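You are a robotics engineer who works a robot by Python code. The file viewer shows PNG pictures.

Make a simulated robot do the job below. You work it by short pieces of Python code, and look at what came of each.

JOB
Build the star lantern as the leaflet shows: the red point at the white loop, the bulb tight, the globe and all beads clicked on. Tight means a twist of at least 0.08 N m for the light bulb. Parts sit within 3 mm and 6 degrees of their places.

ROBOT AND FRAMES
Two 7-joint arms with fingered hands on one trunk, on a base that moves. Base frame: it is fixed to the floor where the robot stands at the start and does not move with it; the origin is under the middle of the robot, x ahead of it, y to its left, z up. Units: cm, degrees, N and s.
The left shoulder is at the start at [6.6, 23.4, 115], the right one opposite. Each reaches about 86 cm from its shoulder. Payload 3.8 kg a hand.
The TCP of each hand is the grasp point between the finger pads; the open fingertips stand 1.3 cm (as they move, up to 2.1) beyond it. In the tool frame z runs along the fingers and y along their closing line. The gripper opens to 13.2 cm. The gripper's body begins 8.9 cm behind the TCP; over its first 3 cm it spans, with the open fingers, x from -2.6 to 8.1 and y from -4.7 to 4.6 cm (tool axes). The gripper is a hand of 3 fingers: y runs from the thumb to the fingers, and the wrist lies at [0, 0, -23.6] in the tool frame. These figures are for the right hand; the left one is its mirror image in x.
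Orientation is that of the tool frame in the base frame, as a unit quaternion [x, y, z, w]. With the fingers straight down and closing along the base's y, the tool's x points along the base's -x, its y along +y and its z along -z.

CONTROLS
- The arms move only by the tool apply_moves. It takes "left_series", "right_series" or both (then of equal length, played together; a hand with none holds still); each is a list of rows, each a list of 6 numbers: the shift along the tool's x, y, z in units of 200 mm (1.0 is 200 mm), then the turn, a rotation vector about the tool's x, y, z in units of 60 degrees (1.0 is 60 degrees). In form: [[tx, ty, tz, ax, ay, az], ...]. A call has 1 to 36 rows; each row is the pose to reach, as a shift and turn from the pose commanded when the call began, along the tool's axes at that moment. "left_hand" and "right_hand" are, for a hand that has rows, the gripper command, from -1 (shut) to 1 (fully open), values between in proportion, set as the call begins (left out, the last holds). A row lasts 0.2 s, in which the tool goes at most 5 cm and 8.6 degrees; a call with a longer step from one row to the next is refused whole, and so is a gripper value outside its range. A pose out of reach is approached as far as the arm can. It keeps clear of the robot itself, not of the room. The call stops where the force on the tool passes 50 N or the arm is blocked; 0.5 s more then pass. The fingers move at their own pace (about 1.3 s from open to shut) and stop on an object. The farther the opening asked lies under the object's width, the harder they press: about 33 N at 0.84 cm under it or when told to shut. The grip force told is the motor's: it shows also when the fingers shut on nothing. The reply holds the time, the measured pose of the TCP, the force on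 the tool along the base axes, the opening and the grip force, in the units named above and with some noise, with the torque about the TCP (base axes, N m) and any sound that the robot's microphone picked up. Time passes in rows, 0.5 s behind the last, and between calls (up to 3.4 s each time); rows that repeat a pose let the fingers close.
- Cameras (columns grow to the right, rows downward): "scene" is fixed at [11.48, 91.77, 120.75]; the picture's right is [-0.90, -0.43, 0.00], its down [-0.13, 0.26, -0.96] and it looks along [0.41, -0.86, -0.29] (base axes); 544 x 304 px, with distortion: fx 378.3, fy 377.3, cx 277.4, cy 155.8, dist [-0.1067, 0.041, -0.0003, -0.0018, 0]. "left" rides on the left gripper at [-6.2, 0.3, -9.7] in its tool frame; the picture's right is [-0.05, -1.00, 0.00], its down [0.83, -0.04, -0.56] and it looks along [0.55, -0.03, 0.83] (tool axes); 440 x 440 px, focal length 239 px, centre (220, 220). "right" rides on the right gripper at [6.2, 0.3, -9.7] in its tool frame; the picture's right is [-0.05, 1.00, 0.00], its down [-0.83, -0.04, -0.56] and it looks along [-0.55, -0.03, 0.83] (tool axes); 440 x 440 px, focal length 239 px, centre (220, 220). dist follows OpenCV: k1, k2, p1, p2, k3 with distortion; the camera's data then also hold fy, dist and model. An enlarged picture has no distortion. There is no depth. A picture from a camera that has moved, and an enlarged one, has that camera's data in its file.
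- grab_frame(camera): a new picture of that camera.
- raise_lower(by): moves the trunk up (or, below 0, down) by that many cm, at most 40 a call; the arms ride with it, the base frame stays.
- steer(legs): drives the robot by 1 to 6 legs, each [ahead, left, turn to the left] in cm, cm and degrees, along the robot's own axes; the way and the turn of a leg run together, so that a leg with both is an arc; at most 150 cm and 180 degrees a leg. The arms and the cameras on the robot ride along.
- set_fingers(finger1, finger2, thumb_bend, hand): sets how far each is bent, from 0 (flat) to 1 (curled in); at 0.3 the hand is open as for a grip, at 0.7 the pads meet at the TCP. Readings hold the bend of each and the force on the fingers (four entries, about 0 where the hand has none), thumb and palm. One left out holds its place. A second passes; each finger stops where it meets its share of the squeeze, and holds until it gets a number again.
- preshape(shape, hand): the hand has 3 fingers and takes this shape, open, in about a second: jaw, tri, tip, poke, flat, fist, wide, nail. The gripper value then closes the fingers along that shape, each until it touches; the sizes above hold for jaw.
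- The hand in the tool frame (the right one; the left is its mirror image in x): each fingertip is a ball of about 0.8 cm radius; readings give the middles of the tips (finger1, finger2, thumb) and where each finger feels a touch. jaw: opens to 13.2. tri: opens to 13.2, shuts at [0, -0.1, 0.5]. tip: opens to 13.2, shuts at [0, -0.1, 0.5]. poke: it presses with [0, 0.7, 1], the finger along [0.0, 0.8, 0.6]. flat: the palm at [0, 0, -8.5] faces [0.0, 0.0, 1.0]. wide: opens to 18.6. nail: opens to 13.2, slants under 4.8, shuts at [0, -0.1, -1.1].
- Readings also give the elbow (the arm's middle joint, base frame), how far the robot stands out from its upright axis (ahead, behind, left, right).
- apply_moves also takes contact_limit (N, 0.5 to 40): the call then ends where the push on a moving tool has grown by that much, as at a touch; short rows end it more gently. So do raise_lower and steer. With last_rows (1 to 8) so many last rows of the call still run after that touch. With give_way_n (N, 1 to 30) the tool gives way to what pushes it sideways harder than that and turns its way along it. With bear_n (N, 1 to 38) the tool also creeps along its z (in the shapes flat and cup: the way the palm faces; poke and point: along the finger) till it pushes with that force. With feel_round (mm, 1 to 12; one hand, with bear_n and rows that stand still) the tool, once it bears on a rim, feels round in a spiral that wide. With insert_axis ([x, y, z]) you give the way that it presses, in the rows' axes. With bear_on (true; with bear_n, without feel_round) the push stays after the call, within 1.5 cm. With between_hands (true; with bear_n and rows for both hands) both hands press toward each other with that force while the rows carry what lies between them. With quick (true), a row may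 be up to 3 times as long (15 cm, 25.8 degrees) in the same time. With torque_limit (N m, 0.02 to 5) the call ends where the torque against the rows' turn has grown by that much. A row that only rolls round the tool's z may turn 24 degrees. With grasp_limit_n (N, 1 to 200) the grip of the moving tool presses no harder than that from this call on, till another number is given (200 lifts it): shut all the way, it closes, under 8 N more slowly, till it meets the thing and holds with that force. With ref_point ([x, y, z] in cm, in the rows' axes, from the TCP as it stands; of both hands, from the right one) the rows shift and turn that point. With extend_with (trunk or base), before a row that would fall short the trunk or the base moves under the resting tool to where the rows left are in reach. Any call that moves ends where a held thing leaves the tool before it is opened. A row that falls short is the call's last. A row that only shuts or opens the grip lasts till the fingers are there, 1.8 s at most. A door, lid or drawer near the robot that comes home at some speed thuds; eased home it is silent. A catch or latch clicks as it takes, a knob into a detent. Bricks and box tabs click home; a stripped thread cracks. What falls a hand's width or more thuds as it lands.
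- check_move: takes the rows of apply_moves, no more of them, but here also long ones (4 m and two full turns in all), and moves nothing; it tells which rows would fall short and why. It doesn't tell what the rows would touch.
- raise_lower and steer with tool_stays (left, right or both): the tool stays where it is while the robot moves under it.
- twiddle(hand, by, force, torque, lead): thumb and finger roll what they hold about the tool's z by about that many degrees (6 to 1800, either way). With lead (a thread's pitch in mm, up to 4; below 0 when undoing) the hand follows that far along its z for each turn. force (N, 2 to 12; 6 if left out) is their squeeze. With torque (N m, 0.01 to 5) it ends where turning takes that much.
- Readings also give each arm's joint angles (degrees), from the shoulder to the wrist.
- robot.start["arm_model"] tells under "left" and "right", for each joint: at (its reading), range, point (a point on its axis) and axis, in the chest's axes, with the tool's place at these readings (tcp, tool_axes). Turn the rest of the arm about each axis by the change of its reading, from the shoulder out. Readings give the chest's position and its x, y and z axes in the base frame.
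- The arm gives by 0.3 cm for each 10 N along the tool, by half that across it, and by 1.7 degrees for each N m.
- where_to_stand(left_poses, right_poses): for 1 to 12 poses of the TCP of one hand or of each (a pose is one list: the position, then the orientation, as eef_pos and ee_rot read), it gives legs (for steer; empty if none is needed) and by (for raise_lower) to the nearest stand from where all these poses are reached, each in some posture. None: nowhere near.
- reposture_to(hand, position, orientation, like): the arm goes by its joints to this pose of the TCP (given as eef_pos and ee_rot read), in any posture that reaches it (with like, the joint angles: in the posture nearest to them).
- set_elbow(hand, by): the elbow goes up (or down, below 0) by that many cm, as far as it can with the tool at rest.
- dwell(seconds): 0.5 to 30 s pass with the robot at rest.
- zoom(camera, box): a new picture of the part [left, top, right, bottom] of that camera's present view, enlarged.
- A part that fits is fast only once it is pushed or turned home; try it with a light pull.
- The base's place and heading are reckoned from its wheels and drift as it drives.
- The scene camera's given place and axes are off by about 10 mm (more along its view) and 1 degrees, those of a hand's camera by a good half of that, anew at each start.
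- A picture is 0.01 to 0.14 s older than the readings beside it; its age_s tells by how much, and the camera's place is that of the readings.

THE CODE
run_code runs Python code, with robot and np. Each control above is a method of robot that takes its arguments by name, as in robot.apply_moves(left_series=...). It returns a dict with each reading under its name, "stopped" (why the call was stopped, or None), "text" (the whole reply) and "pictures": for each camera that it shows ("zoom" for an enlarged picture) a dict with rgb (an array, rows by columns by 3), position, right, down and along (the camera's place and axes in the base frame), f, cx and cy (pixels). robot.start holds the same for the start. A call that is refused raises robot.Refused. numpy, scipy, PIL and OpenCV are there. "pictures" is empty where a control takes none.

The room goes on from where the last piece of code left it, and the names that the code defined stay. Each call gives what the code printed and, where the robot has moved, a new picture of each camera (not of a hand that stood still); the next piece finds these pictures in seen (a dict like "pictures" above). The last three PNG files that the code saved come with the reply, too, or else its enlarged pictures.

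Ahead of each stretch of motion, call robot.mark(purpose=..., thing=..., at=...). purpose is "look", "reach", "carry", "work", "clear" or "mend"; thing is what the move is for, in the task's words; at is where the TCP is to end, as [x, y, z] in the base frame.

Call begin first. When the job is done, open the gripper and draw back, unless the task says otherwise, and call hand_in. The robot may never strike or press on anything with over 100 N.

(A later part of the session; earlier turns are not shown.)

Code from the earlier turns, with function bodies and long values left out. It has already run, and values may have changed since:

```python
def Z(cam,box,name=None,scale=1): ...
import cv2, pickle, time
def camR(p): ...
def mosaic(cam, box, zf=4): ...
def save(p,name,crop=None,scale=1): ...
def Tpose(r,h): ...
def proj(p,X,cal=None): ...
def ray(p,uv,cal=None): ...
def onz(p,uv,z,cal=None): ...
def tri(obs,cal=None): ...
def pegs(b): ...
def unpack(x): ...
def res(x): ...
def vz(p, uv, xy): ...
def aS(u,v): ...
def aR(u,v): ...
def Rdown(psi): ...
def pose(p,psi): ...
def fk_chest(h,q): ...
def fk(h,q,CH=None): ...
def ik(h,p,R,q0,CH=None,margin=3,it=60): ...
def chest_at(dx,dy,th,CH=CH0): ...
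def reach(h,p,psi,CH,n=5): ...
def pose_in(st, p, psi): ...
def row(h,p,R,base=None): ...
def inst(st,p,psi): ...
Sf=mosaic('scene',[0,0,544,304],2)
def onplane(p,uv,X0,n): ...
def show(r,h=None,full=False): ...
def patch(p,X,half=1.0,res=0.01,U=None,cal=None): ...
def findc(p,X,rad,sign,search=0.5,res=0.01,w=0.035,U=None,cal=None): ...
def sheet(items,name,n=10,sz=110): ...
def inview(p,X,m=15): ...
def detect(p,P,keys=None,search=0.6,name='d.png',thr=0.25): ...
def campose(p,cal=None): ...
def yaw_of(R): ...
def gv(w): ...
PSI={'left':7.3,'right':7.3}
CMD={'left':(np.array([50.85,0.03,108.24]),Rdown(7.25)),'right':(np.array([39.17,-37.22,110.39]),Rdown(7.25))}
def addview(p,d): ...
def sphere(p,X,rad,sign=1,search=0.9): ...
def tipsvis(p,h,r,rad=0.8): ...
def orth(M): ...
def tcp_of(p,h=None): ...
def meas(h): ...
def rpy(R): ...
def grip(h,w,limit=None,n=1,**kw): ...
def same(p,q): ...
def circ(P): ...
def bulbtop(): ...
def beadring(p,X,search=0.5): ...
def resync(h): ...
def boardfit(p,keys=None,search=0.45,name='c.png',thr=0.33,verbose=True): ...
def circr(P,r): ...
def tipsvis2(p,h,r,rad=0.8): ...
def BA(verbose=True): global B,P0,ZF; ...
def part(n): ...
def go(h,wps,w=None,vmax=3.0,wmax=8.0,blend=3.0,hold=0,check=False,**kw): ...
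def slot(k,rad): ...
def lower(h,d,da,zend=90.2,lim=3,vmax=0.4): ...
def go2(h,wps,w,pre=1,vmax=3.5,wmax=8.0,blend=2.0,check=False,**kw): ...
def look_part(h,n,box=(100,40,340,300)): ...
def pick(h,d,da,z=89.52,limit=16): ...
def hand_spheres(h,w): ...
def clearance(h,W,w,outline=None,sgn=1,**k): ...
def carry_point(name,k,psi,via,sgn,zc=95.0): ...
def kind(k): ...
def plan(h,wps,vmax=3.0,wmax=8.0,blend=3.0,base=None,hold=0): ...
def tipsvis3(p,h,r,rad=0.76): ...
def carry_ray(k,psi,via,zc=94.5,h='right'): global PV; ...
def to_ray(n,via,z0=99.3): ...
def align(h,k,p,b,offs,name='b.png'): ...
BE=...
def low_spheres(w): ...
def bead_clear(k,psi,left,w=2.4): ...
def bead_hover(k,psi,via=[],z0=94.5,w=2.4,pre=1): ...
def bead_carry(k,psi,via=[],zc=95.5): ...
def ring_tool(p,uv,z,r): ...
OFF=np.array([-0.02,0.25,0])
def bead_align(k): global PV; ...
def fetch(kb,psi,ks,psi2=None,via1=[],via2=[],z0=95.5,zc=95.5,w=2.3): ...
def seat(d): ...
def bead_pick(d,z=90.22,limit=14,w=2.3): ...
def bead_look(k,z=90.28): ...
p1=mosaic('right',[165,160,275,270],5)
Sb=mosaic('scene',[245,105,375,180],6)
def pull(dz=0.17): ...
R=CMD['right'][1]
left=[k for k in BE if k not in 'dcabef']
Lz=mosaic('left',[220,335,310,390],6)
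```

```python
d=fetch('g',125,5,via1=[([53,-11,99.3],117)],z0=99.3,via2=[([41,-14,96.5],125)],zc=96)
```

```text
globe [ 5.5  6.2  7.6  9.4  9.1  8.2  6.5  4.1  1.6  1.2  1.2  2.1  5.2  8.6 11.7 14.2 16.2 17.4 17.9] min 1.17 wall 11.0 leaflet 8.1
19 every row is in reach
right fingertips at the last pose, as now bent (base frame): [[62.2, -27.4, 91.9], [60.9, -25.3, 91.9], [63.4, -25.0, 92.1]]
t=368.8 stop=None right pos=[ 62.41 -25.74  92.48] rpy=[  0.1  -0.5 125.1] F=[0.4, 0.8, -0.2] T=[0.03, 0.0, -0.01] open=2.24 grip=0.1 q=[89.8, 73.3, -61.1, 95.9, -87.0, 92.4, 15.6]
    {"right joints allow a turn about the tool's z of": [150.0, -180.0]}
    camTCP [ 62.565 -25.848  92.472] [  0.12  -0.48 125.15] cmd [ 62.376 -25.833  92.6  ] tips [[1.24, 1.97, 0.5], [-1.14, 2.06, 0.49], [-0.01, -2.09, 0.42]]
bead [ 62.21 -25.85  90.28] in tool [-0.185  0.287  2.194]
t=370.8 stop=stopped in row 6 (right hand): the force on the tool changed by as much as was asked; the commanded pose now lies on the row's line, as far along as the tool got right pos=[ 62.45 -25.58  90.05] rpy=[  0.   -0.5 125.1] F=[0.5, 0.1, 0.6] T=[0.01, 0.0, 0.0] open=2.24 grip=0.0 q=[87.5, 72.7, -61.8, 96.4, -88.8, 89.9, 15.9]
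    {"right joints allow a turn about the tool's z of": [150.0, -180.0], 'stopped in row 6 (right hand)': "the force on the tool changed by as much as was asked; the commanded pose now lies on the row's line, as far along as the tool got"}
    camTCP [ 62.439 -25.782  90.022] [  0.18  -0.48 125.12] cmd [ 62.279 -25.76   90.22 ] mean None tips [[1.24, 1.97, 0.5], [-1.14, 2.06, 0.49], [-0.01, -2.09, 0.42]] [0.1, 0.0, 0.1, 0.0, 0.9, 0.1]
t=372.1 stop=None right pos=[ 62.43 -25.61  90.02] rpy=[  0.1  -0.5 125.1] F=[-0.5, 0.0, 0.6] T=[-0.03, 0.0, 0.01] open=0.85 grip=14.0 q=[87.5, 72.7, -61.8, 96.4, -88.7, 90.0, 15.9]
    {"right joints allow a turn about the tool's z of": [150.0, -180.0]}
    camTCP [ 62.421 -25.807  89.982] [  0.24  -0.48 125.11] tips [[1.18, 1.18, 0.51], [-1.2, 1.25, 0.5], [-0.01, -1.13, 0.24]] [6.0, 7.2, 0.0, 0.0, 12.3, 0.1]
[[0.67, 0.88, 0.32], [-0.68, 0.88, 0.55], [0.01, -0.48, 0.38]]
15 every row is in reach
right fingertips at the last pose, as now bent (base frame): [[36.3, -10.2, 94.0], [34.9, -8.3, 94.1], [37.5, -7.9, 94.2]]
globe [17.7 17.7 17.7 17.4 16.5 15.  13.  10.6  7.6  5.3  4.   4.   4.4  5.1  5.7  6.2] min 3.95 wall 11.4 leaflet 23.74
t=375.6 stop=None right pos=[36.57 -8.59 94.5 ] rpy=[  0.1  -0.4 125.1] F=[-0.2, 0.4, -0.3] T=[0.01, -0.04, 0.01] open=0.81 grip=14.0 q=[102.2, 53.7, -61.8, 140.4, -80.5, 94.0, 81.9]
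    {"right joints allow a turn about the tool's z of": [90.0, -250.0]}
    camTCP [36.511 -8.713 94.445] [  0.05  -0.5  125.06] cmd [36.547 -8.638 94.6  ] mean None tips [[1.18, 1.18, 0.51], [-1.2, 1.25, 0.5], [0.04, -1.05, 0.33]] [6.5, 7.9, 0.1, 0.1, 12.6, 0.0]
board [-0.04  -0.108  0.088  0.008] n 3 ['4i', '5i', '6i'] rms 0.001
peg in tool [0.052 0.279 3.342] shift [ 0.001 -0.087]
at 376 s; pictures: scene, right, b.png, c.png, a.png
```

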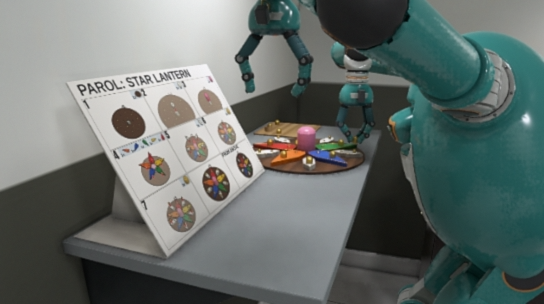

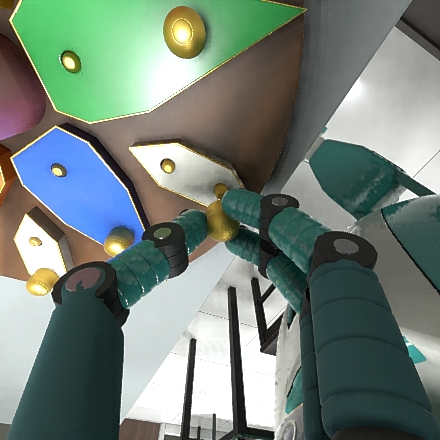

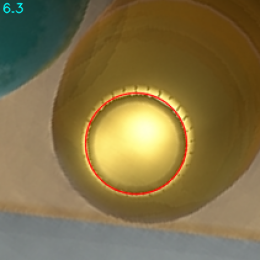

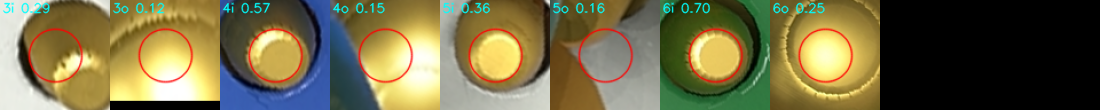

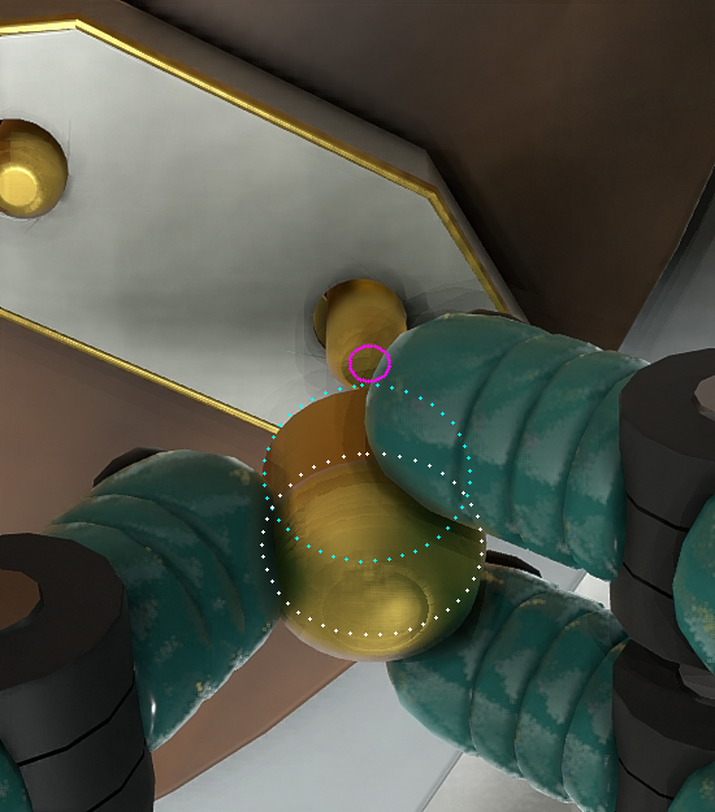

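```python
R=CMD['right'][1]
ok=seat((R@np.array([0.05,0.01,0]))[:2])
left=['h','i','j']
print(' '.join(f'{ps}:{min(bead_clear("h",ps,left,2.3)):.2f}' for ps in range(0,200,12)))
if ok: d=fetch('h',135,7,via1=[([46,-18,96.5],128)],z0=96.5)
```

```text
t=378.3 stop=stopped in row 10 (right hand): the force on the tool changed by as much as was asked; the commanded pose now lies on the row's line, as far along as the tool got right pos=[36.62 -8.52 91.53] rpy=[  0.   -0.5 125.1] F=[1.2, 0.4, 0.3] T=[0.01, -0.02, -0.01] open=0.86 grip=13.8 q=[98.6, 52.9, -64.8, 141.0, -86.4, 92.9, 81.8]
    {"right joints allow a turn about the tool's z of": [90.0, -250.0], 'heard': 'snap', 'stopped in row 10 (right hand)': "the force on the tool changed by as much as was asked; the commanded pose now lies on the row's line, as far along as the tool got"}
    camTCP [36.622 -8.656 91.622] [  0.05  -0.48 125.07] cmd [36.567 -8.685 91.579] mean None tips [[1.18, 1.18, 0.51], [-1.22, 1.14, 0.39], [0.04, -1.05, 0.33]] [7.2, 9.2, 0.0, 0.1, 14.8, 0.0]
t=379.1 stop=None right pos=[36.49 -8.53 91.63] rpy=[  0.1  -0.5 125.1] F=[0.1, 0.0, -3.2] T=[-0.02, -0.02, 0.02] open=0.85 grip=14.0 q=[98.7, 52.9, -64.7, 141.0, -86.3, 93.0, 81.8]
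    {"right joints allow a turn about the tool's z of": [90.0, -250.0]}
    camTCP [36.528 -8.754 91.683] [  0.09  -0.49 125.16] cmd [36.567 -8.685 91.769] mean [0.03, 0.33, -3.83] tips [[1.18, 1.18, 0.51], [-1.22, 1.14, 0.39], [0.04, -1.05, 0.33]] [7.1, 9.4, 0.1, 0.0, 12.4, 0.0]
HOLDS [0.03, 0.33, -3.83]
0:3.03 12:2.44 24:1.82 36:1.23 48:0.73 60:0.41 72:0.33 84:0.52 96:0.92 108:1.47 120:2.08 132:2.71 144:3.07 156:2.64 168:2.22 180:1.78 192:1.21
globe [ 5.7  5.8  6.1  6.1  5.6  4.5  3.6  3.8  4.8  6.2  8.4 11.1 14.  16.2 18.2 19.9 21.  21.4] min 3.5 wall 5.0 leaflet 22.46
18 every row is in reach
right fingertips at the last pose, as now bent (base frame): [[68.0, -27.5, 92.0], [66.3, -25.8, 92.1], [68.8, -25.0, 92.1]]
t=384.8 stop=None right pos=[ 68.11 -25.74  92.53] rpy=[ -0.1  -0.  135.1] F=[-0.2, -0.7, -0.4] T=[-0.03, 0.0, 0.01] open=2.46 grip=0.1 q=[91.9, 65.6, -59.7, 80.2, -91.0, 95.3, -2.7]
    {"right joints allow a turn about the tool's z of": [170.0, -160.0]}
    camTCP [ 68.052 -25.942  92.414] [  0.03  -0.04 135.  ] cmd [ 67.941 -25.937  92.6  ] tips [[1.22, 2.03, 0.57], [-1.18, 2.04, 0.52], [-0.02, -2.12, 0.39]]
bead [ 67.78 -26.1   90.28] in tool [-0.079  0.303  2.135]
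t=386.4 stop=None right pos=[ 67.81 -25.74  90.13] rpy=[  0.   0. 135.] F=[-0.2, 0.3, 0.2] T=[0.02, 0.02, -0.03] open=2.46 grip=0.1 q=[89.6, 65.3, -60.2, 80.7, -92.1, 92.9, -2.5]
    {"right joints allow a turn about the tool's z of": [170.0, -170.0]}
    camTCP [ 67.886 -25.904  90.11 ] [ -0.01  -0.1  135.03] cmd [ 67.874 -25.946  90.22 ] mean None tips [[1.22, 2.03, 0.57], [-1.18, 2.04, 0.52], [-0.02, -2.12, 0.39]] [0.0, 0.0, 0.0, 0.0, 0.0, 0.0]
t=387.9 stop=None right pos=[ 67.82 -25.73  90.16] rpy=[  0.   0. 135.] F=[-0.3, 1.1, 0.0] T=[-0.01, 0.01, 0.02] open=1.04 grip=14.1 q=[89.6, 65.3, -60.2, 80.8, -92.1, 92.9, -2.5]
    {"right joints allow a turn about the tool's z of": [170.0, -170.0]}
    camTCP [ 67.891 -25.882  90.139] [ -0.04  -0.09 135.04] tips [[1.18, 1.19, 0.5], [-1.18, 1.39, 0.6], [0.04, -1.27, 0.28]] [5.7, 6.2, 0.0, 0.1, 11.0, 0.0]
[[0.7, 0.74, 0.47], [-0.71, 0.83, 0.53], [-0.07, -0.64, 0.45]]
13 every row is in reach
right fingertips at the last pose, as now bent (base frame): [[47.6, -22.1, 94.0], [45.9, -20.5, 94.0], [48.5, -19.6, 94.2]]
globe [21.3 21.3 21.3 21.1 20.3 19.1 17.3 15.3 12.7 10.6  9.1  8.   7.3  6.9] min 6.78 wall 5.1 leaflet 29.8
t=391.0 stop=None right pos=[ 47.49 -20.36  94.46] rpy=[ -0.   -0.3 135.1] F=[0.2, -0.2, 0.8] T=[0.0, 0.01, -0.02] open=1.03 grip=14.3 q=[89.0, 79.2, -54.6, 129.9, -81.1, 93.6, 34.8]
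    {"right joints allow a turn about the tool's z of": [140.0, -200.0]}
    camTCP [ 47.515 -20.541  94.571] [ -0.01  -0.28 134.91] cmd [ 47.554 -20.537  94.6  ] mean None tips [[1.18, 1.19, 0.5], [-1.18, 1.39, 0.6], [0.04, -1.27, 0.28]] [5.7, 6.2, 0.0, 0.0, 10.8, 0.0]
board [ 0.017  0.011 -0.067  0.045] n 2 ['0i', '8i'] rms 0.003
peg in tool [0.013 0.21  3.431] shift [ 0.038 -0.009]
at 391 s; pictures: scene, right, b.png, c.png, a.png
```

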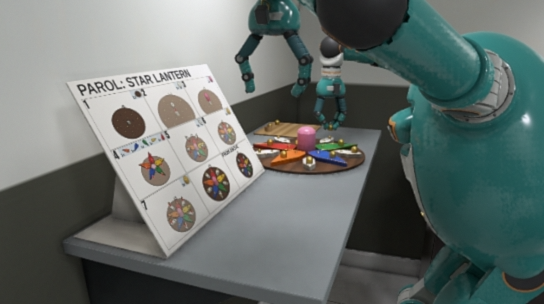

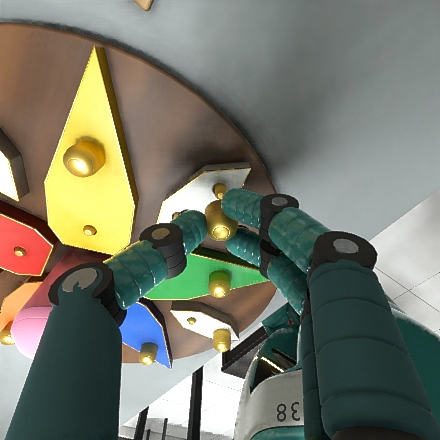

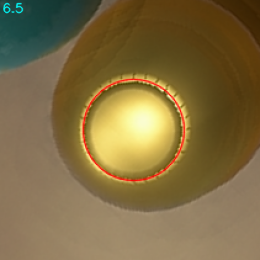

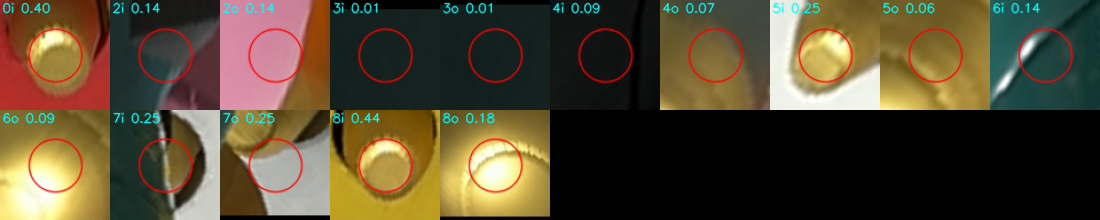

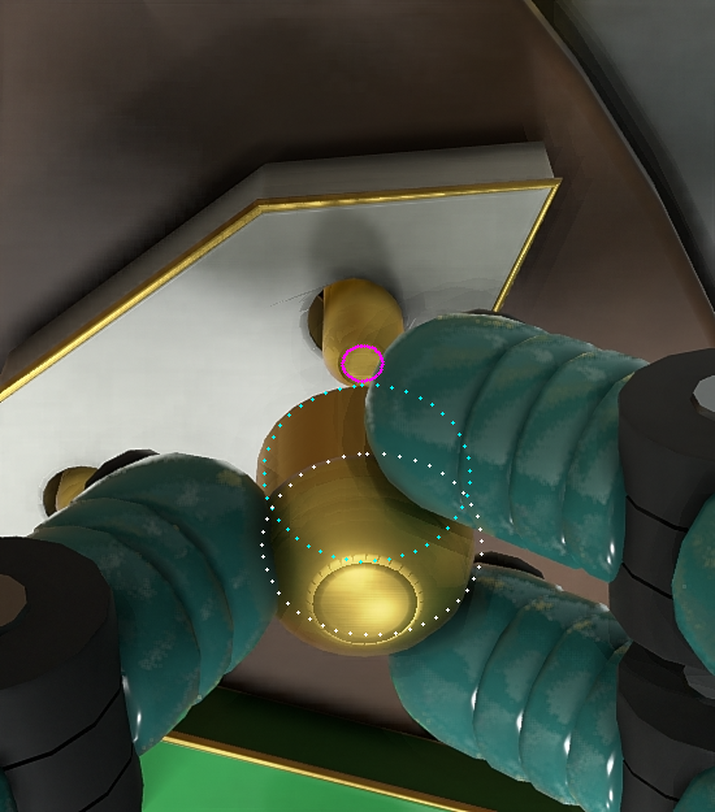

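```python
R=CMD['right'][1]
ok=seat((R@np.array([0.03,0.04,0]))[:2])
for k,left in (('j',['i','j']),('i',['i'])):
    print(k,' '.join(f'{ps}:{bead_clear(k,ps,left,2.2)[0]:.2f}/{bead_clear(k,ps,left,2.2)[1]:.1f}' for ps in range(-30,50,6)))
Sb=mosaic('scene',[290,30,380,150],4); save(Sb,'c.png',scale=1.8); print(Sb['f'],np.linalg.norm(np.array([47.5,-20.5,115])-Sb['position']))
print(Sf['f'])
save(Sf,'d.png',crop=(550,0,720,220),scale=4)
```

```text
t=393.6 stop=stopped in row 10 (right hand): the force on the tool changed by as much as was asked; the commanded pose now lies on the row's line, as far along as the tool got right pos=[ 47.61 -20.53  91.76] rpy=[ -0.   -0.3 135.1] F=[0.1, -0.9, 1.8] T=[0.05, -0.02, 0.0] open=1.04 grip=13.8 q=[85.6, 78.5, -56.2, 130.4, -85.4, 91.2, 34.6]
    {"right joints allow a turn about the tool's z of": [130.0, -200.0], 'heard': 'snap', 'stopped in row 10 (right hand)': "the force on the tool changed by as much as was asked; the commanded pose now lies on the row's line, as far along as the tool got"}
    camTCP [ 47.569 -20.578  91.734] [ -0.    -0.4  135.03] cmd [ 47.547 -20.587  91.745] mean None tips [[1.14, 1.06, 0.45], [-1.22, 1.17, 0.38], [0.04, -1.27, 0.28]] [7.3, 7.3, 0.0, 0.0, 12.3, 0.0]
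t=394.4 stop=None right pos=[ 47.64 -20.63  91.84] rpy=[ -0.1  -0.4 135.1] F=[-0.6, 0.1, -3.1] T=[0.01, 0.01, -0.01] open=1.03 grip=13.9 q=[85.7, 78.5, -56.1, 130.4, -85.2, 91.3, 34.6]
    {"right joints allow a turn about the tool's z of": [130.0, -200.0]}
    camTCP [ 47.488 -20.65   91.723] [  0.05  -0.31 135.1 ] cmd [ 47.547 -20.587  92.007] mean [0.17, -0.87, -2.72] tips [[1.14, 1.06, 0.45], [-1.22, 1.17, 0.38], [0.04, -1.27, 0.28]] [6.2, 6.2, 0.1, 0.1, 10.0, 0.1]
HOLDS [0.17, -0.87, -2.72]
j -30:0.94/1.0 -24:0.87/1.3 -18:0.89/1.7 -12:0.98/2.1 -6:1.14/2.6 0:1.25/3.0 6:1.05/3.5 12:0.92/3.6 18:0.87/3.3 24:0.90/3.1 30:1.00/2.7 36:1.17/2.2 42:1.39/1.7 48:1.66/1.3
i -30:0.79/0.1 -24:0.50/0.4 -18:0.25/0.8 -12:0.06/1.2 -6:-0.06/1.7 0:-0.10/2.2 6:-0.07/2.6 12:0.04/2.8 18:0.21/2.5 24:0.22/2.2 30:0.04/1.8 36:-0.07/1.3 42:-0.10/0.8 48:-0.06/0.4
1477.35 118.04683731468623
717.0
at 394 s; pictures: scene, right, c.png, d.png
```

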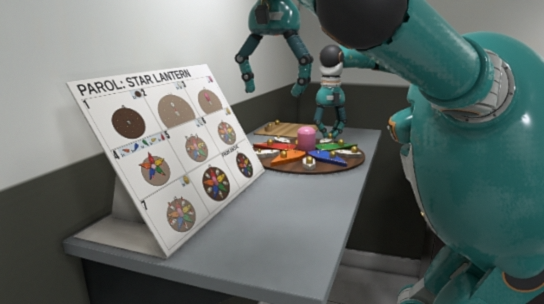

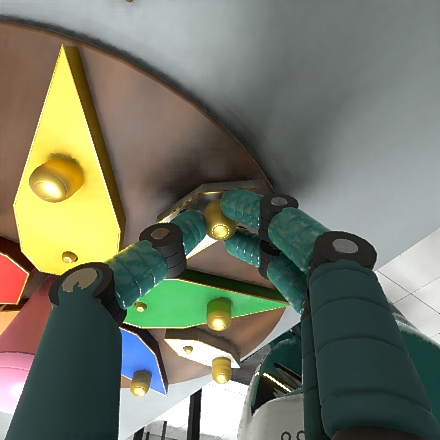

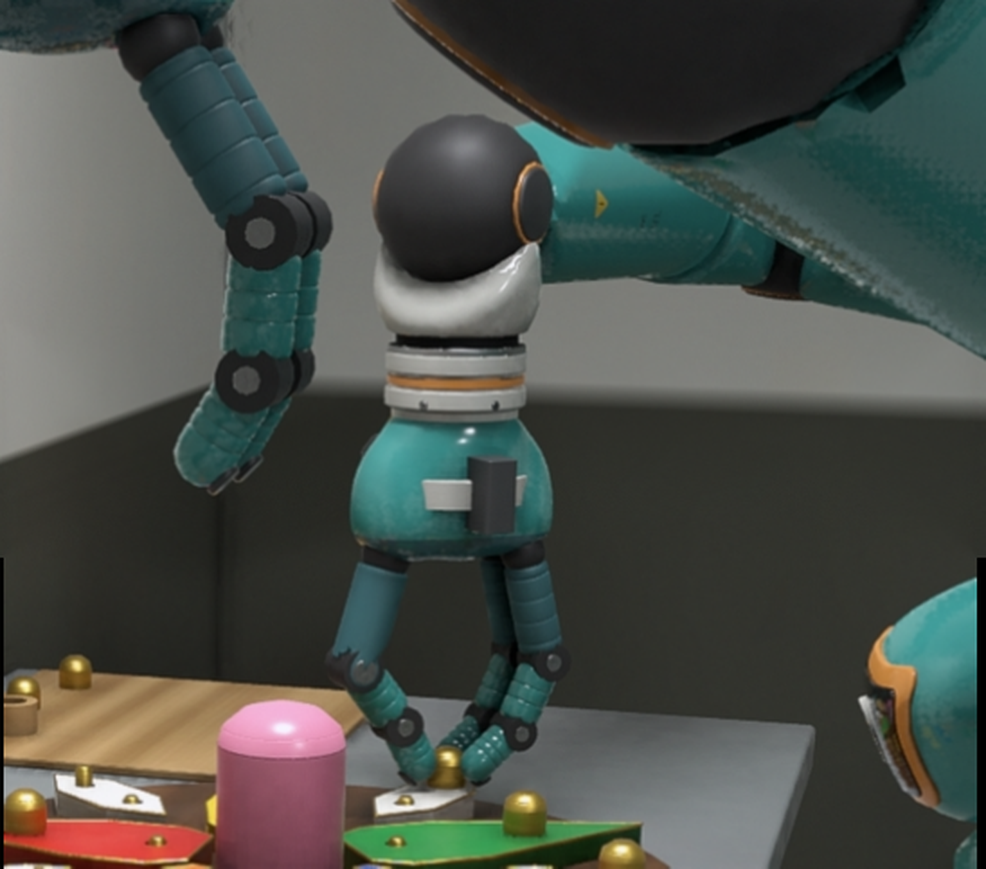

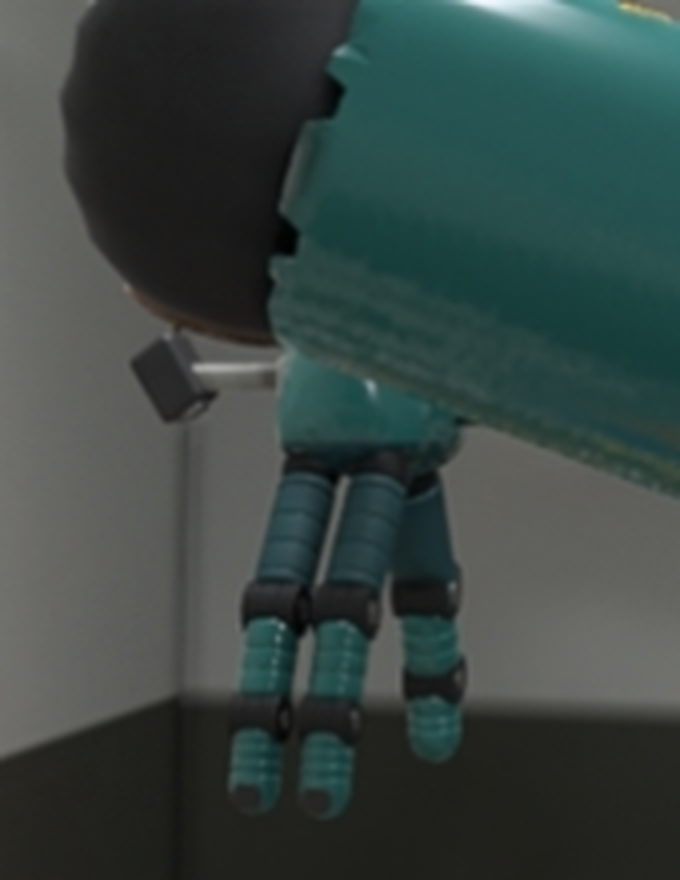

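```python
def far_hover(k,psi,via,z0,w=2.1):
    R=Rdown(psi); g=np.r_[BE[k],0]-R@OFF; P=CMD['right'][0]
    W=[([P[0],P[1],z0],PSI['right'])]+via+[([g[0]-2.5,g[1]+0.5,94.6],psi),([g[0]-0.2,g[1],93.4],psi),([g[0],g[1],92.6],psi)]
    cl=clearance('right',W,w,vmax=3,blend=2.5)
    if not go2('right',W,w,vmax=3,blend=2.5,check=True) or min(cl)<0.9: return None
    robot.mark(purpose='reach',thing='a bead',at=[float(g[0]),float(g[1]),90.1])
    r=go2('right',W,w,vmax=3,blend=2.5); print(r['right_finger forces'])
    d=bead_look(k); print(d)
    print(robot.check_move(right_series=[[0,0,0.125,0,0,0]])['text']); return d
d=far_hover('j',21,[([62,-32,96],50)],95.5)
```

```text
globe [ 6.3  6.3  6.7  7.7  9.  10.7 12.6 13.5 14.3 14.8 15.4 16.1 16.9 17.9 19.2 21.2 23.6 26.1 28.2 30.  31.1 31.6] min 6.25 wall 3.2 leaflet 29.23
22 every row is in reach
right fingertips at the last pose, as now bent (base frame): [[73.3, -38.5, 91.9], [75.5, -37.6, 92.0], [75.3, -40.2, 92.1]]
t=399.9 stop=None right pos=[ 74.97 -39.01  92.38] rpy=[-0.  -0.1 21. ] F=[-0.6, -0.2, 0.3] T=[0.01, 0.01, -0.02] open=2.18 grip=0.0 q=[95.0, 62.8, -62.1, 45.4, -93.1, 94.2, 79.8]
    {"right joints allow a turn about the tool's z of": [90.0, -250.0]}
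    camTCP [ 74.828 -39.183  92.411] [ 0.23 -0.11 21.06] cmd [ 74.721 -39.291  92.6  ] tips [[1.18, 1.81, 0.44], [-1.21, 1.82, 0.45], [0.03, -2.05, 0.44]]
[0.0, 0.0, 0.0, 0.1, 0.0, 0.0]
bead [ 74.52 -38.62  90.28] in tool [0.09  0.627 2.133]
[-0.207  0.324]
every row is in reach
right fingertips at the last pose, as now bent (base frame): [[73.1, -37.9, 89.4], [75.3, -37.0, 89.4], [75.6, -41.0, 89.5]]
at 400 s; pictures: scene, right, b.png
```

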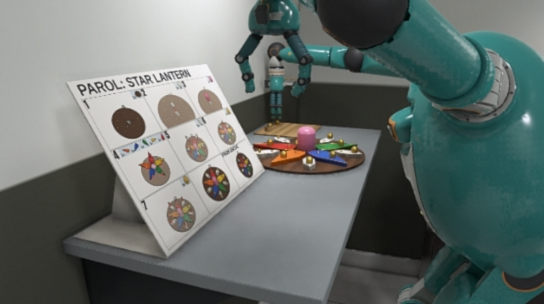

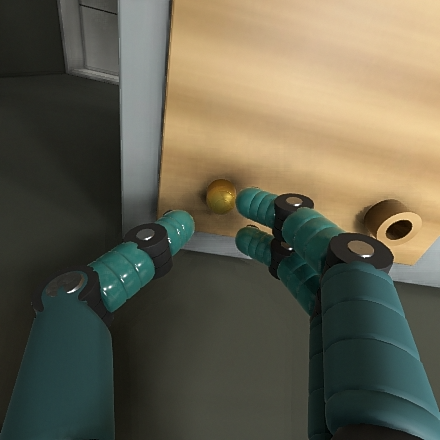

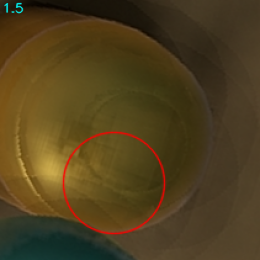

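```python
def bead_overlay(k):
    p=mosaic('right',[180,155,260,235],5); P,R=tcp_of(p); im=p['rgb'].copy(); a=np.linspace(0,2*np.pi,90)
    for z,rad,col in ((88.62,0.88,(0,255,255)),(89.62,0.88,(255,255,255)),(90.28,0.41,(255,0,255))):
        X=np.r_[BE[k],z]+rad*np.c_[np.cos(a),np.sin(a),0*a]
        for u,v in proj(p,X)[::2]: cv2.circle(im,(int(u),int(v)),1,col,-1)
    save(im,'a.png',scale=1.6); print('assumed bead in tool',R.T@(np.r_[BE[k],90.28]-P)); return p
p=bead_overlay('j')
```

```text
assumed bead in tool [0.123 0.179 2.131]
at 400 s; pictures: a.png
```

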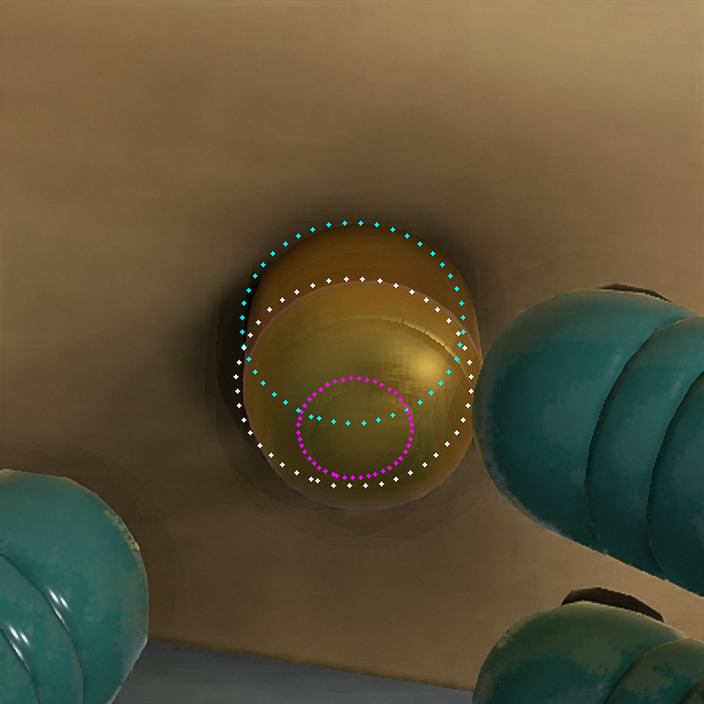

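```python
R=CMD['right'][1]
r=bead_pick((R@np.array([0.1,0,0]))[:2],w=None)
if r and 0.4<r['right_opening']<1.3: d=bead_carry(1,21,[([70,-34,96],21)],zc=94)
```

```text
t=401.5 stop=None right pos=[ 74.79 -39.21  90.07] rpy=[ 0.2 -0.3 21.1] F=[1.0, 0.8, 0.4] T=[0.0, 0.05, -0.03] open=2.18 grip=0.1 q=[92.5, 62.7, -62.1, 46.5, -93.0, 91.8, 80.4]
    {"right joints allow a turn about the tool's z of": [90.0, -250.0]}
    camTCP [ 74.66  -39.272  90.108] [ 0.13 -0.26 21.03] cmd [ 74.628 -39.326  90.22 ] mean None tips [[1.18, 1.81, 0.44], [-1.21, 1.82, 0.45], [0.03, -2.05, 0.44]] [0.3, 0.0, 0.1, 0.0, 0.0, 0.0]
t=402.8 stop=None right pos=[ 74.78 -39.22  90.04] rpy=[ 0.2 -0.2 21.1] F=[0.2, -0.6, 0.1] T=[0.0, 0.02, 0.0] open=1.12 grip=13.8 q=[92.5, 62.7, -62.1, 46.5, -93.0, 91.8, 80.3]
    {"right joints allow a turn about the tool's z of": [90.0, -250.0]}
    camTCP [ 74.655 -39.286  90.074] [ 0.13 -0.23 21.02] tips [[1.19, 1.1, 0.51], [-1.24, 1.25, 0.42], [0.03, -1.26, 0.33]] [5.8, 6.3, 0.0, 0.1, 11.1, 0.1]
[[0.78, 0.67, 0.39], [-0.8, 0.8, 0.46], [0.05, -0.6, 0.47]]
18 every row is in reach
right fingertips at the last pose, as now bent (base frame): [[58.8, 2.7, 94.2], [61.0, 3.7, 94.3], [60.8, 0.9, 94.4]]
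globe [31.9 31.9 31.8 31.  29.2 26.7 24.  21.  17.8 14.7 12.   9.6  7.9  7.1  7.2  7.3  7.4  7.6  7.9] min 7.05 wall 3.3 leaflet 4.89
t=406.9 stop=None right pos=[60.25  2.18 94.58] rpy=[ 0.4  0.3 21.1] F=[-0.4, 0.2, 0.3] T=[0.0, 0.03, 0.01] open=1.05 grip=13.3 q=[106.6, 34.2, -65.1, 78.1, -91.0, 98.0, 142.9]
    {"right joints allow a turn about the tool's z of": [30.0, -310.0]}
    camTCP [60.212  2.177 94.579] [ 0.28  0.09 21.1 ] cmd [60.283  2.004 94.6  ] mean None tips [[1.19, 1.1, 0.51], [-1.24, 1.25, 0.42], [-0.01, -1.2, 0.28]] [6.1, 6.8, 0.0, 0.1, 11.2, 0.0]
board [-0.054 -0.156  0.144 -0.062] n 2 ['0i', '1i'] rms 0.003
peg in tool [ 0.09  -0.049  3.546] shift [-0.002 -0.3  ]
at 407 s; pictures: scene, right, c.png, a.png
```

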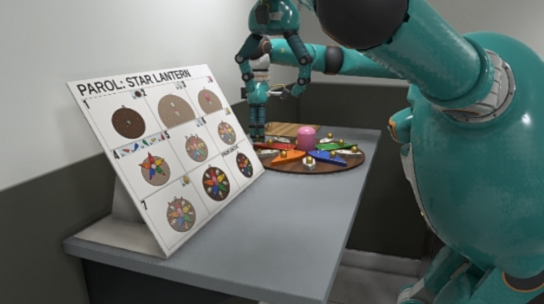

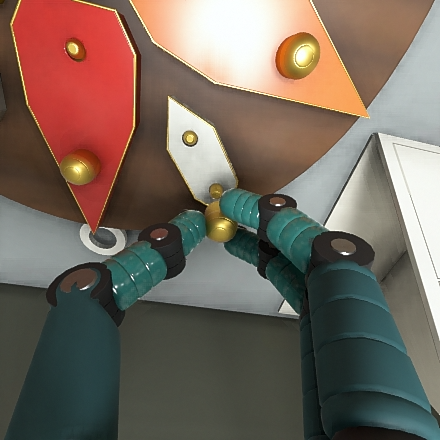

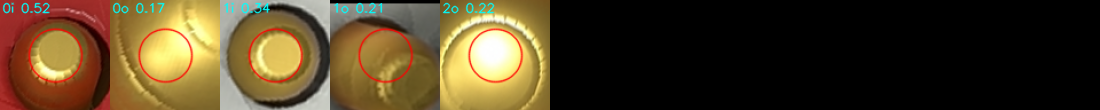

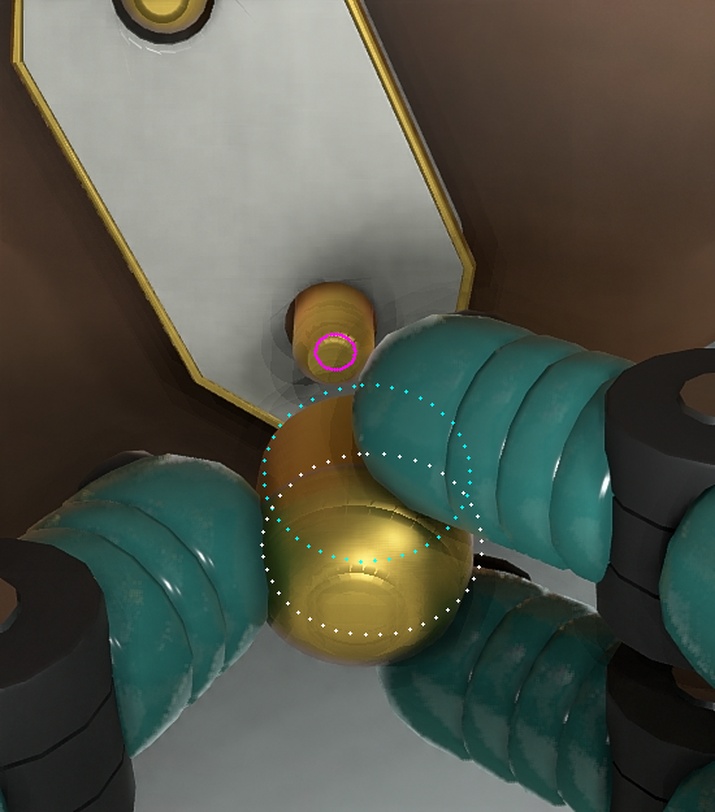

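```python
R=CMD['right'][1]
ok=seat((R@np.array([0.09,-0.22,0]))[:2])
if ok:
    d=far_hover('i',21,[([68,-24,96],21)],95.5,w=2.0); p=bead_overlay('i')
    print('holder in tool',CMD['right'][1].T@(np.array([72.88,-28.02,90.2])-CMD['right'][0]))
    Sb=mosaic('scene',[245,90,305,140],6); save(Sb,'c.png',scale=2)
```

```text
t=409.8 stop=stopped in row 11 (right hand): the force on the tool changed by as much as was asked; the commanded pose now lies on the row's line, as far along as the tool got right pos=[60.27  1.9  91.62] rpy=[ 0.4  0.3 21.1] F=[-1.6, -0.5, 0.9] T=[0.02, 0.02, -0.02] open=1.05 grip=14.1 q=[103.8, 34.1, -66.4, 79.1, -93.0, 95.4, 142.9]
    {"right joints allow a turn about the tool's z of": [30.0, -310.0], 'heard': 'snap', 'stopped in row 11 (right hand)': "the force on the tool changed by as much as was asked; the commanded pose now lies on the row's line, as far along as the tool got"}
    camTCP [60.134  1.882 91.621] [ 0.26  0.07 21.16] cmd [60.278  1.767 91.619] mean None tips [[1.17, 1.03, 0.39], [-1.21, 1.11, 0.46], [0.02, -1.35, 0.33]] [6.4, 7.6, 0.1, 0.0, 11.7, 0.0]
t=410.7 stop=None right pos=[60.28  1.87 91.67] rpy=[ 0.3  0.2 21.1] F=[0.0, 1.6, -2.3] T=[-0.05, -0.03, 0.01] open=1.04 grip=13.9 q=[103.9, 34.1, -66.4, 79.2, -93.0, 95.5, 143.0]
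    {"right joints allow a turn about the tool's z of": [30.0, -310.0]}
    camTCP [60.227  1.954 91.599] [ 0.22  0.09 21.07] cmd [60.278  1.767 91.809] mean [-0.57, 1.46, -1.63] tips [[1.21, 1.02, 0.5], [-1.21, 1.11, 0.46], [0.02, -1.35, 0.33]] [6.6, 7.9, 0.1, 0.1, 10.6, 0.0]
HOLDS [-0.57, 1.46, -1.63]
globe [ 5.7  6.4  7.6  8.2  8.1  7.8  7.4  7.4  7.9  9.  10.5 12.3 14.4 16.6 19.1 21.5 23.7 25.4 26.6 27.2] min 5.69 wall 2.4 leaflet 4.88
20 every row is in reach
right fingertips at the last pose, as now bent (base frame): [[73.5, -32.6, 91.9], [75.7, -31.6, 92.0], [75.4, -34.3, 92.1]]
t=415.8 stop=None right pos=[ 74.91 -33.11  92.37] rpy=[ 0.4  0.3 21.1] F=[-0.1, 1.1, -0.3] T=[0.01, 0.02, 0.01] open=2.02 grip=0.0 q=[96.5, 59.7, -62.7, 50.5, -93.0, 94.9, 88.3]
    {"right joints allow a turn about the tool's z of": [80.0, -260.0]}
    camTCP [ 74.883 -33.179  92.298] [ 0.34  0.19 21.11] cmd [ 74.871 -33.241  92.6  ] tips [[1.15, 1.85, 0.53], [-1.19, 1.8, 0.53], [0.06, -1.9, 0.43]]
[0.1, 0.1, 0.0, 0.1, 0.0, 0.1]
bead [ 74.54 -32.64  90.28] in tool [0.119 0.614 2.022]
[-0.222  0.304]
every row is in reach
right fingertips at the last pose, as now bent (base frame): [[73.2, -31.8, 89.4], [75.4, -30.9, 89.4], [75.6, -34.8, 89.5]]
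assumed bead in tool [0.006 0.185 2.019]
holder in tool [-0.012  5.587  2.4  ]
at 416 s; pictures: scene, right, b.png, a.png, c.png
```

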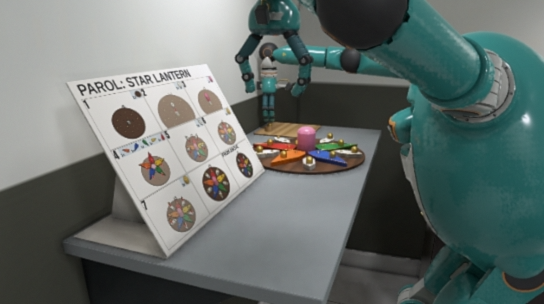

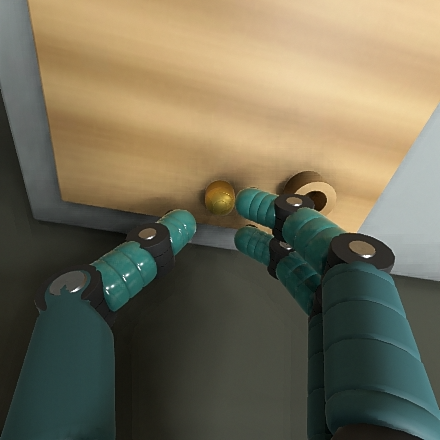

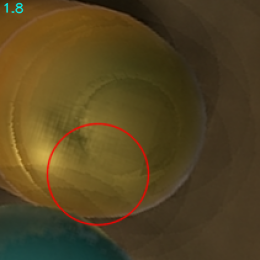

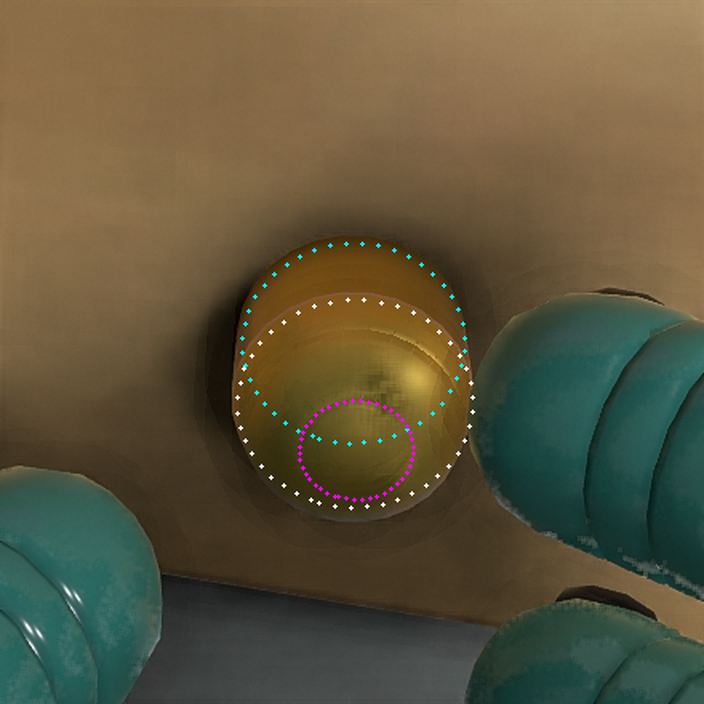

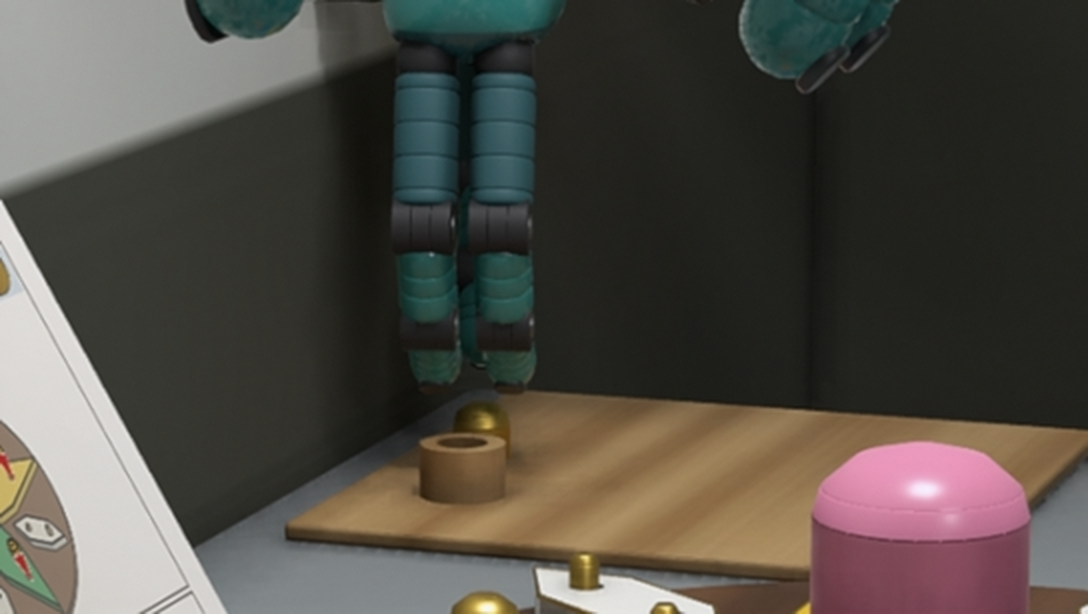

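```python
R=CMD['right'][1]
r=bead_pick((R@np.array([0.05,-0.08,0]))[:2],w=None)
if r and 0.4<r['right_opening']<1.3: d=bead_carry(9,21,[],zc=95.8)
```

```text
t=417.3 stop=None right pos=[ 74.97 -33.23  90.05] rpy=[ 0.3  0.2 21.1] F=[-0.5, -0.7, 2.5] T=[-0.07, 0.02, 0.04] open=2.03 grip=0.0 q=[94.4, 59.2, -62.8, 50.7, -93.3, 92.5, 88.3]
    {"right joints allow a turn about the tool's z of": [80.0, -260.0]}
    camTCP [ 74.918 -33.217  90.052] [ 0.24  0.16 20.98] cmd [ 74.853 -33.333  90.22 ] mean None tips [[1.15, 1.85, 0.53], [-1.19, 1.8, 0.53], [0.06, -1.9, 0.43]] [0.0, 0.0, 0.1, 0.1, 2.1, 0.1]
t=418.7 stop=None right pos=[ 74.9  -33.07  90.04] rpy=[ 0.4  0.3 21.1] F=[0.2, 0.4, 1.2] T=[0.03, 0.02, 0.02] open=0.9 grip=14.1 q=[94.3, 59.2, -62.8, 50.7, -93.2, 92.5, 88.3]
    {"right joints allow a turn about the tool's z of": [80.0, -260.0]}
    camTCP [ 74.93  -33.239  89.972] [ 0.34  0.15 21.09] tips [[1.22, 1.25, 0.51], [-1.23, 1.0, 0.45], [0.08, -1.11, 0.27]] [7.4, 5.8, 0.1, 0.0, 11.1, 0.0]
[[0.83, 1.02, 0.46], [-0.54, 0.86, 0.41], [0.07, -0.46, 0.31]]
13 every row is in reach
right fingertips at the last pose, as now bent (base frame): [[60.7, -13.2, 94.0], [63.0, -12.6, 94.0], [62.6, -15.0, 94.2]]
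globe [27.5 27.5 27.5 27.3 26.4 24.8 22.4 19.3 16.  13.1 10.7  8.9  7.7  6.9] min 6.5 wall 2.4 leaflet 21.22
t=421.7 stop=None right pos=[ 62.22 -14.06  94.56] rpy=[ 0.3  0.2 21.1] F=[0.5, -0.1, 0.8] T=[0.03, -0.02, 0.02] open=0.85 grip=10.2 q=[97.2, 57.7, -60.3, 92.6, -89.2, 98.4, 132.5]
    {"right joints allow a turn about the tool's z of": [40.0, -300.0]}
    camTCP [ 62.162 -14.182  94.561] [ 0.25  0.17 21.1 ] cmd [ 62.194 -14.136  94.6  ] mean None tips [[1.22, 1.25, 0.51], [-1.23, 1.0, 0.45], [0.04, -1.15, 0.39]] [5.2, 4.3, 0.0, 0.1, 7.3, 0.0]
board [-0.071 -0.169  0.038  0.044] n 3 ['0i', '8i', '9i'] rms 0.004
peg in tool [0.043 0.14  3.423] shift [-0.027 -0.106]
at 422 s; pictures: scene, right, c.png, a.png
```

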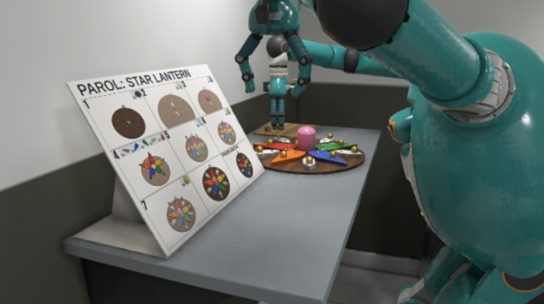

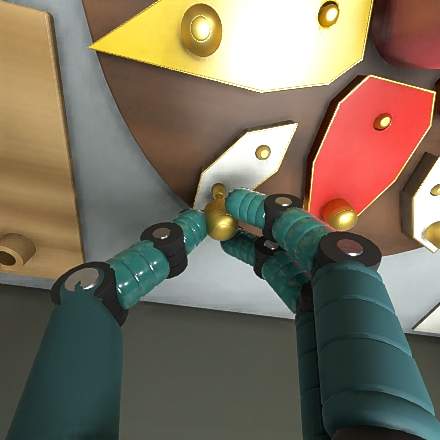

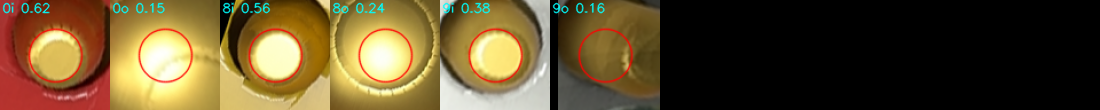

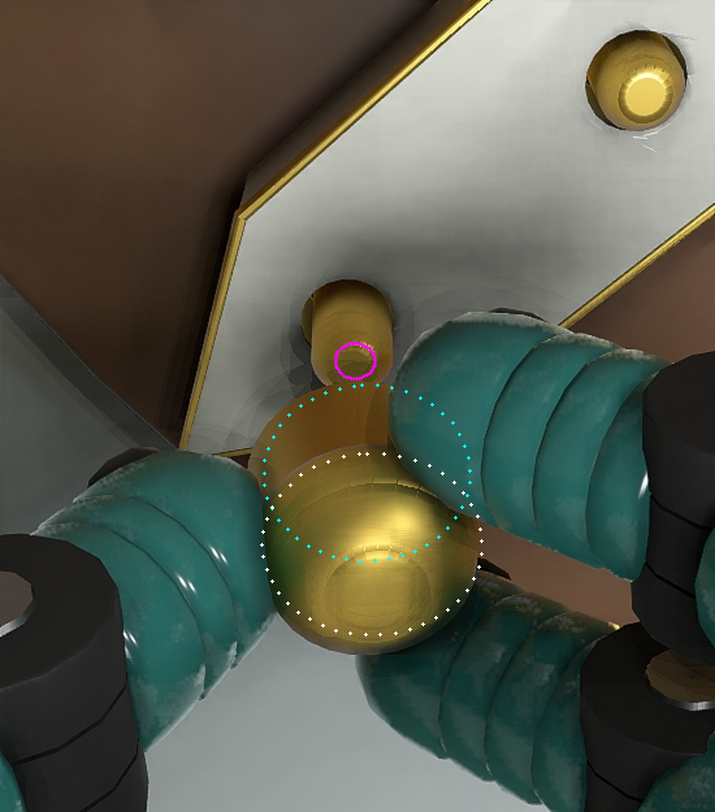

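```python
P,R=CMD['right']; tl=4.5*np.cross([0,0,1.],-R[:,1]); t=P+R@np.array([0.0,-0.09,0]); ps=PSI['right']
r=go('right',[([t[0],t[1],93.4],ps,tl),([t[0],t[1],91.25],ps,tl)],vmax=0.35,wmax=2,blend=0.15,contact_limit=4)
if r.get('heard'):
    P=CMD['right'][0]; robot.mark(purpose='work',thing='a bead',at=[float(P[0]),float(P[1]),91.8])
    F=r['right_contact_force'][2]
    r=go('right',[(P+[0,0,0.2+0.04*F*(F>1.5)],ps,tl)],vmax=0.5,hold=3)
p1=mosaic('right',[165,160,275,270],5); save(p1,'a.png')
```

```text
t=424.2 stop=stopped in row 10 (right hand): the force on the tool changed by as much as was asked; the commanded pose now lies on the row's line, as far along as the tool got right pos=[ 62.38 -14.05  91.74] rpy=[ 4.6  0.1 21. ] F=[1.1, -1.0, 0.8] T=[-0.01, -0.02, 0.02] open=0.74 grip=13.3 q=[92.8, 58.5, -59.4, 92.1, -88.8, 93.7, 130.0]
    {"right joints allow a turn about the tool's z of": [40.0, -300.0], 'stopped in row 10 (right hand)': "the force on the tool changed by as much as was asked; the commanded pose now lies on the row's line, as far along as the tool got"}
    camTCP [ 62.339 -14.218  91.822] [ 4.65  0.06 21.1 ] cmd [ 62.226 -14.22   91.785] mean None tips [[1.26, 1.19, 0.35], [-1.15, 0.78, 0.4], [-0.03, -1.14, 0.39]] [8.9, 6.3, 0.0, 0.0, 13.1, 0.0]
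at 424 s; pictures: scene, right, a.png
```

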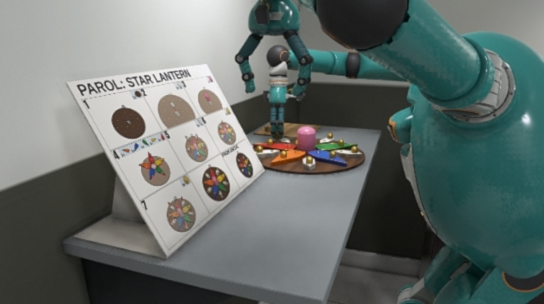

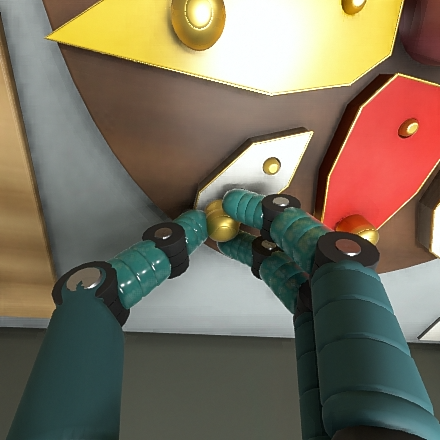

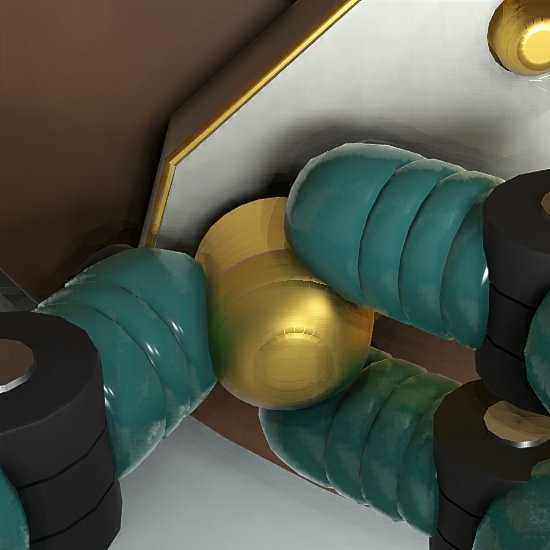

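```python
P=CMD['right'][0]; robot.mark(purpose='work',thing='a bead',at=[float(P[0]),float(P[1]),91.55])
r=go('right',[([P[0],P[1],91.15],ps,tl*0.6)],vmax=0.1,wmax=0.5,contact_limit=9)
p1=mosaic('right',[165,160,275,270],5); save(p1,'a.png')
Sb=mosaic('scene',[250,120,305,155],6); save(Sb,'c.png',scale=2)
```

```text
t=426.3 stop=stopped in row 7 (right hand): the force on the tool changed by as much as was asked; the commanded pose now lies on the row's line, as far along as the tool got right pos=[ 62.36 -14.16  91.67] rpy=[ 3.  -0.3 21. ] F=[1.7, -2.6, 1.3] T=[-0.02, -0.03, 0.0] open=0.68 grip=13.9 q=[93.2, 58.3, -59.9, 92.9, -90.1, 94.1, 131.1]
    {"right joints allow a turn about the tool's z of": [40.0, -300.0], 'stopped in row 7 (right hand)': "the force on the tool changed by as much as was asked; the commanded pose now lies on the row's line, as far along as the tool got"}
    camTCP [ 62.348 -14.138  91.575] [ 2.97 -0.33 21.03] cmd [ 62.226 -14.22   91.623] mean None tips [[1.26, 1.19, 0.35], [-1.23, 0.77, 0.48], [-0.04, -1.08, 0.25]] [9.5, 6.7, 0.1, 0.1, 14.2, 0.0]
at 426 s; pictures: scene, a.png, c.png
```

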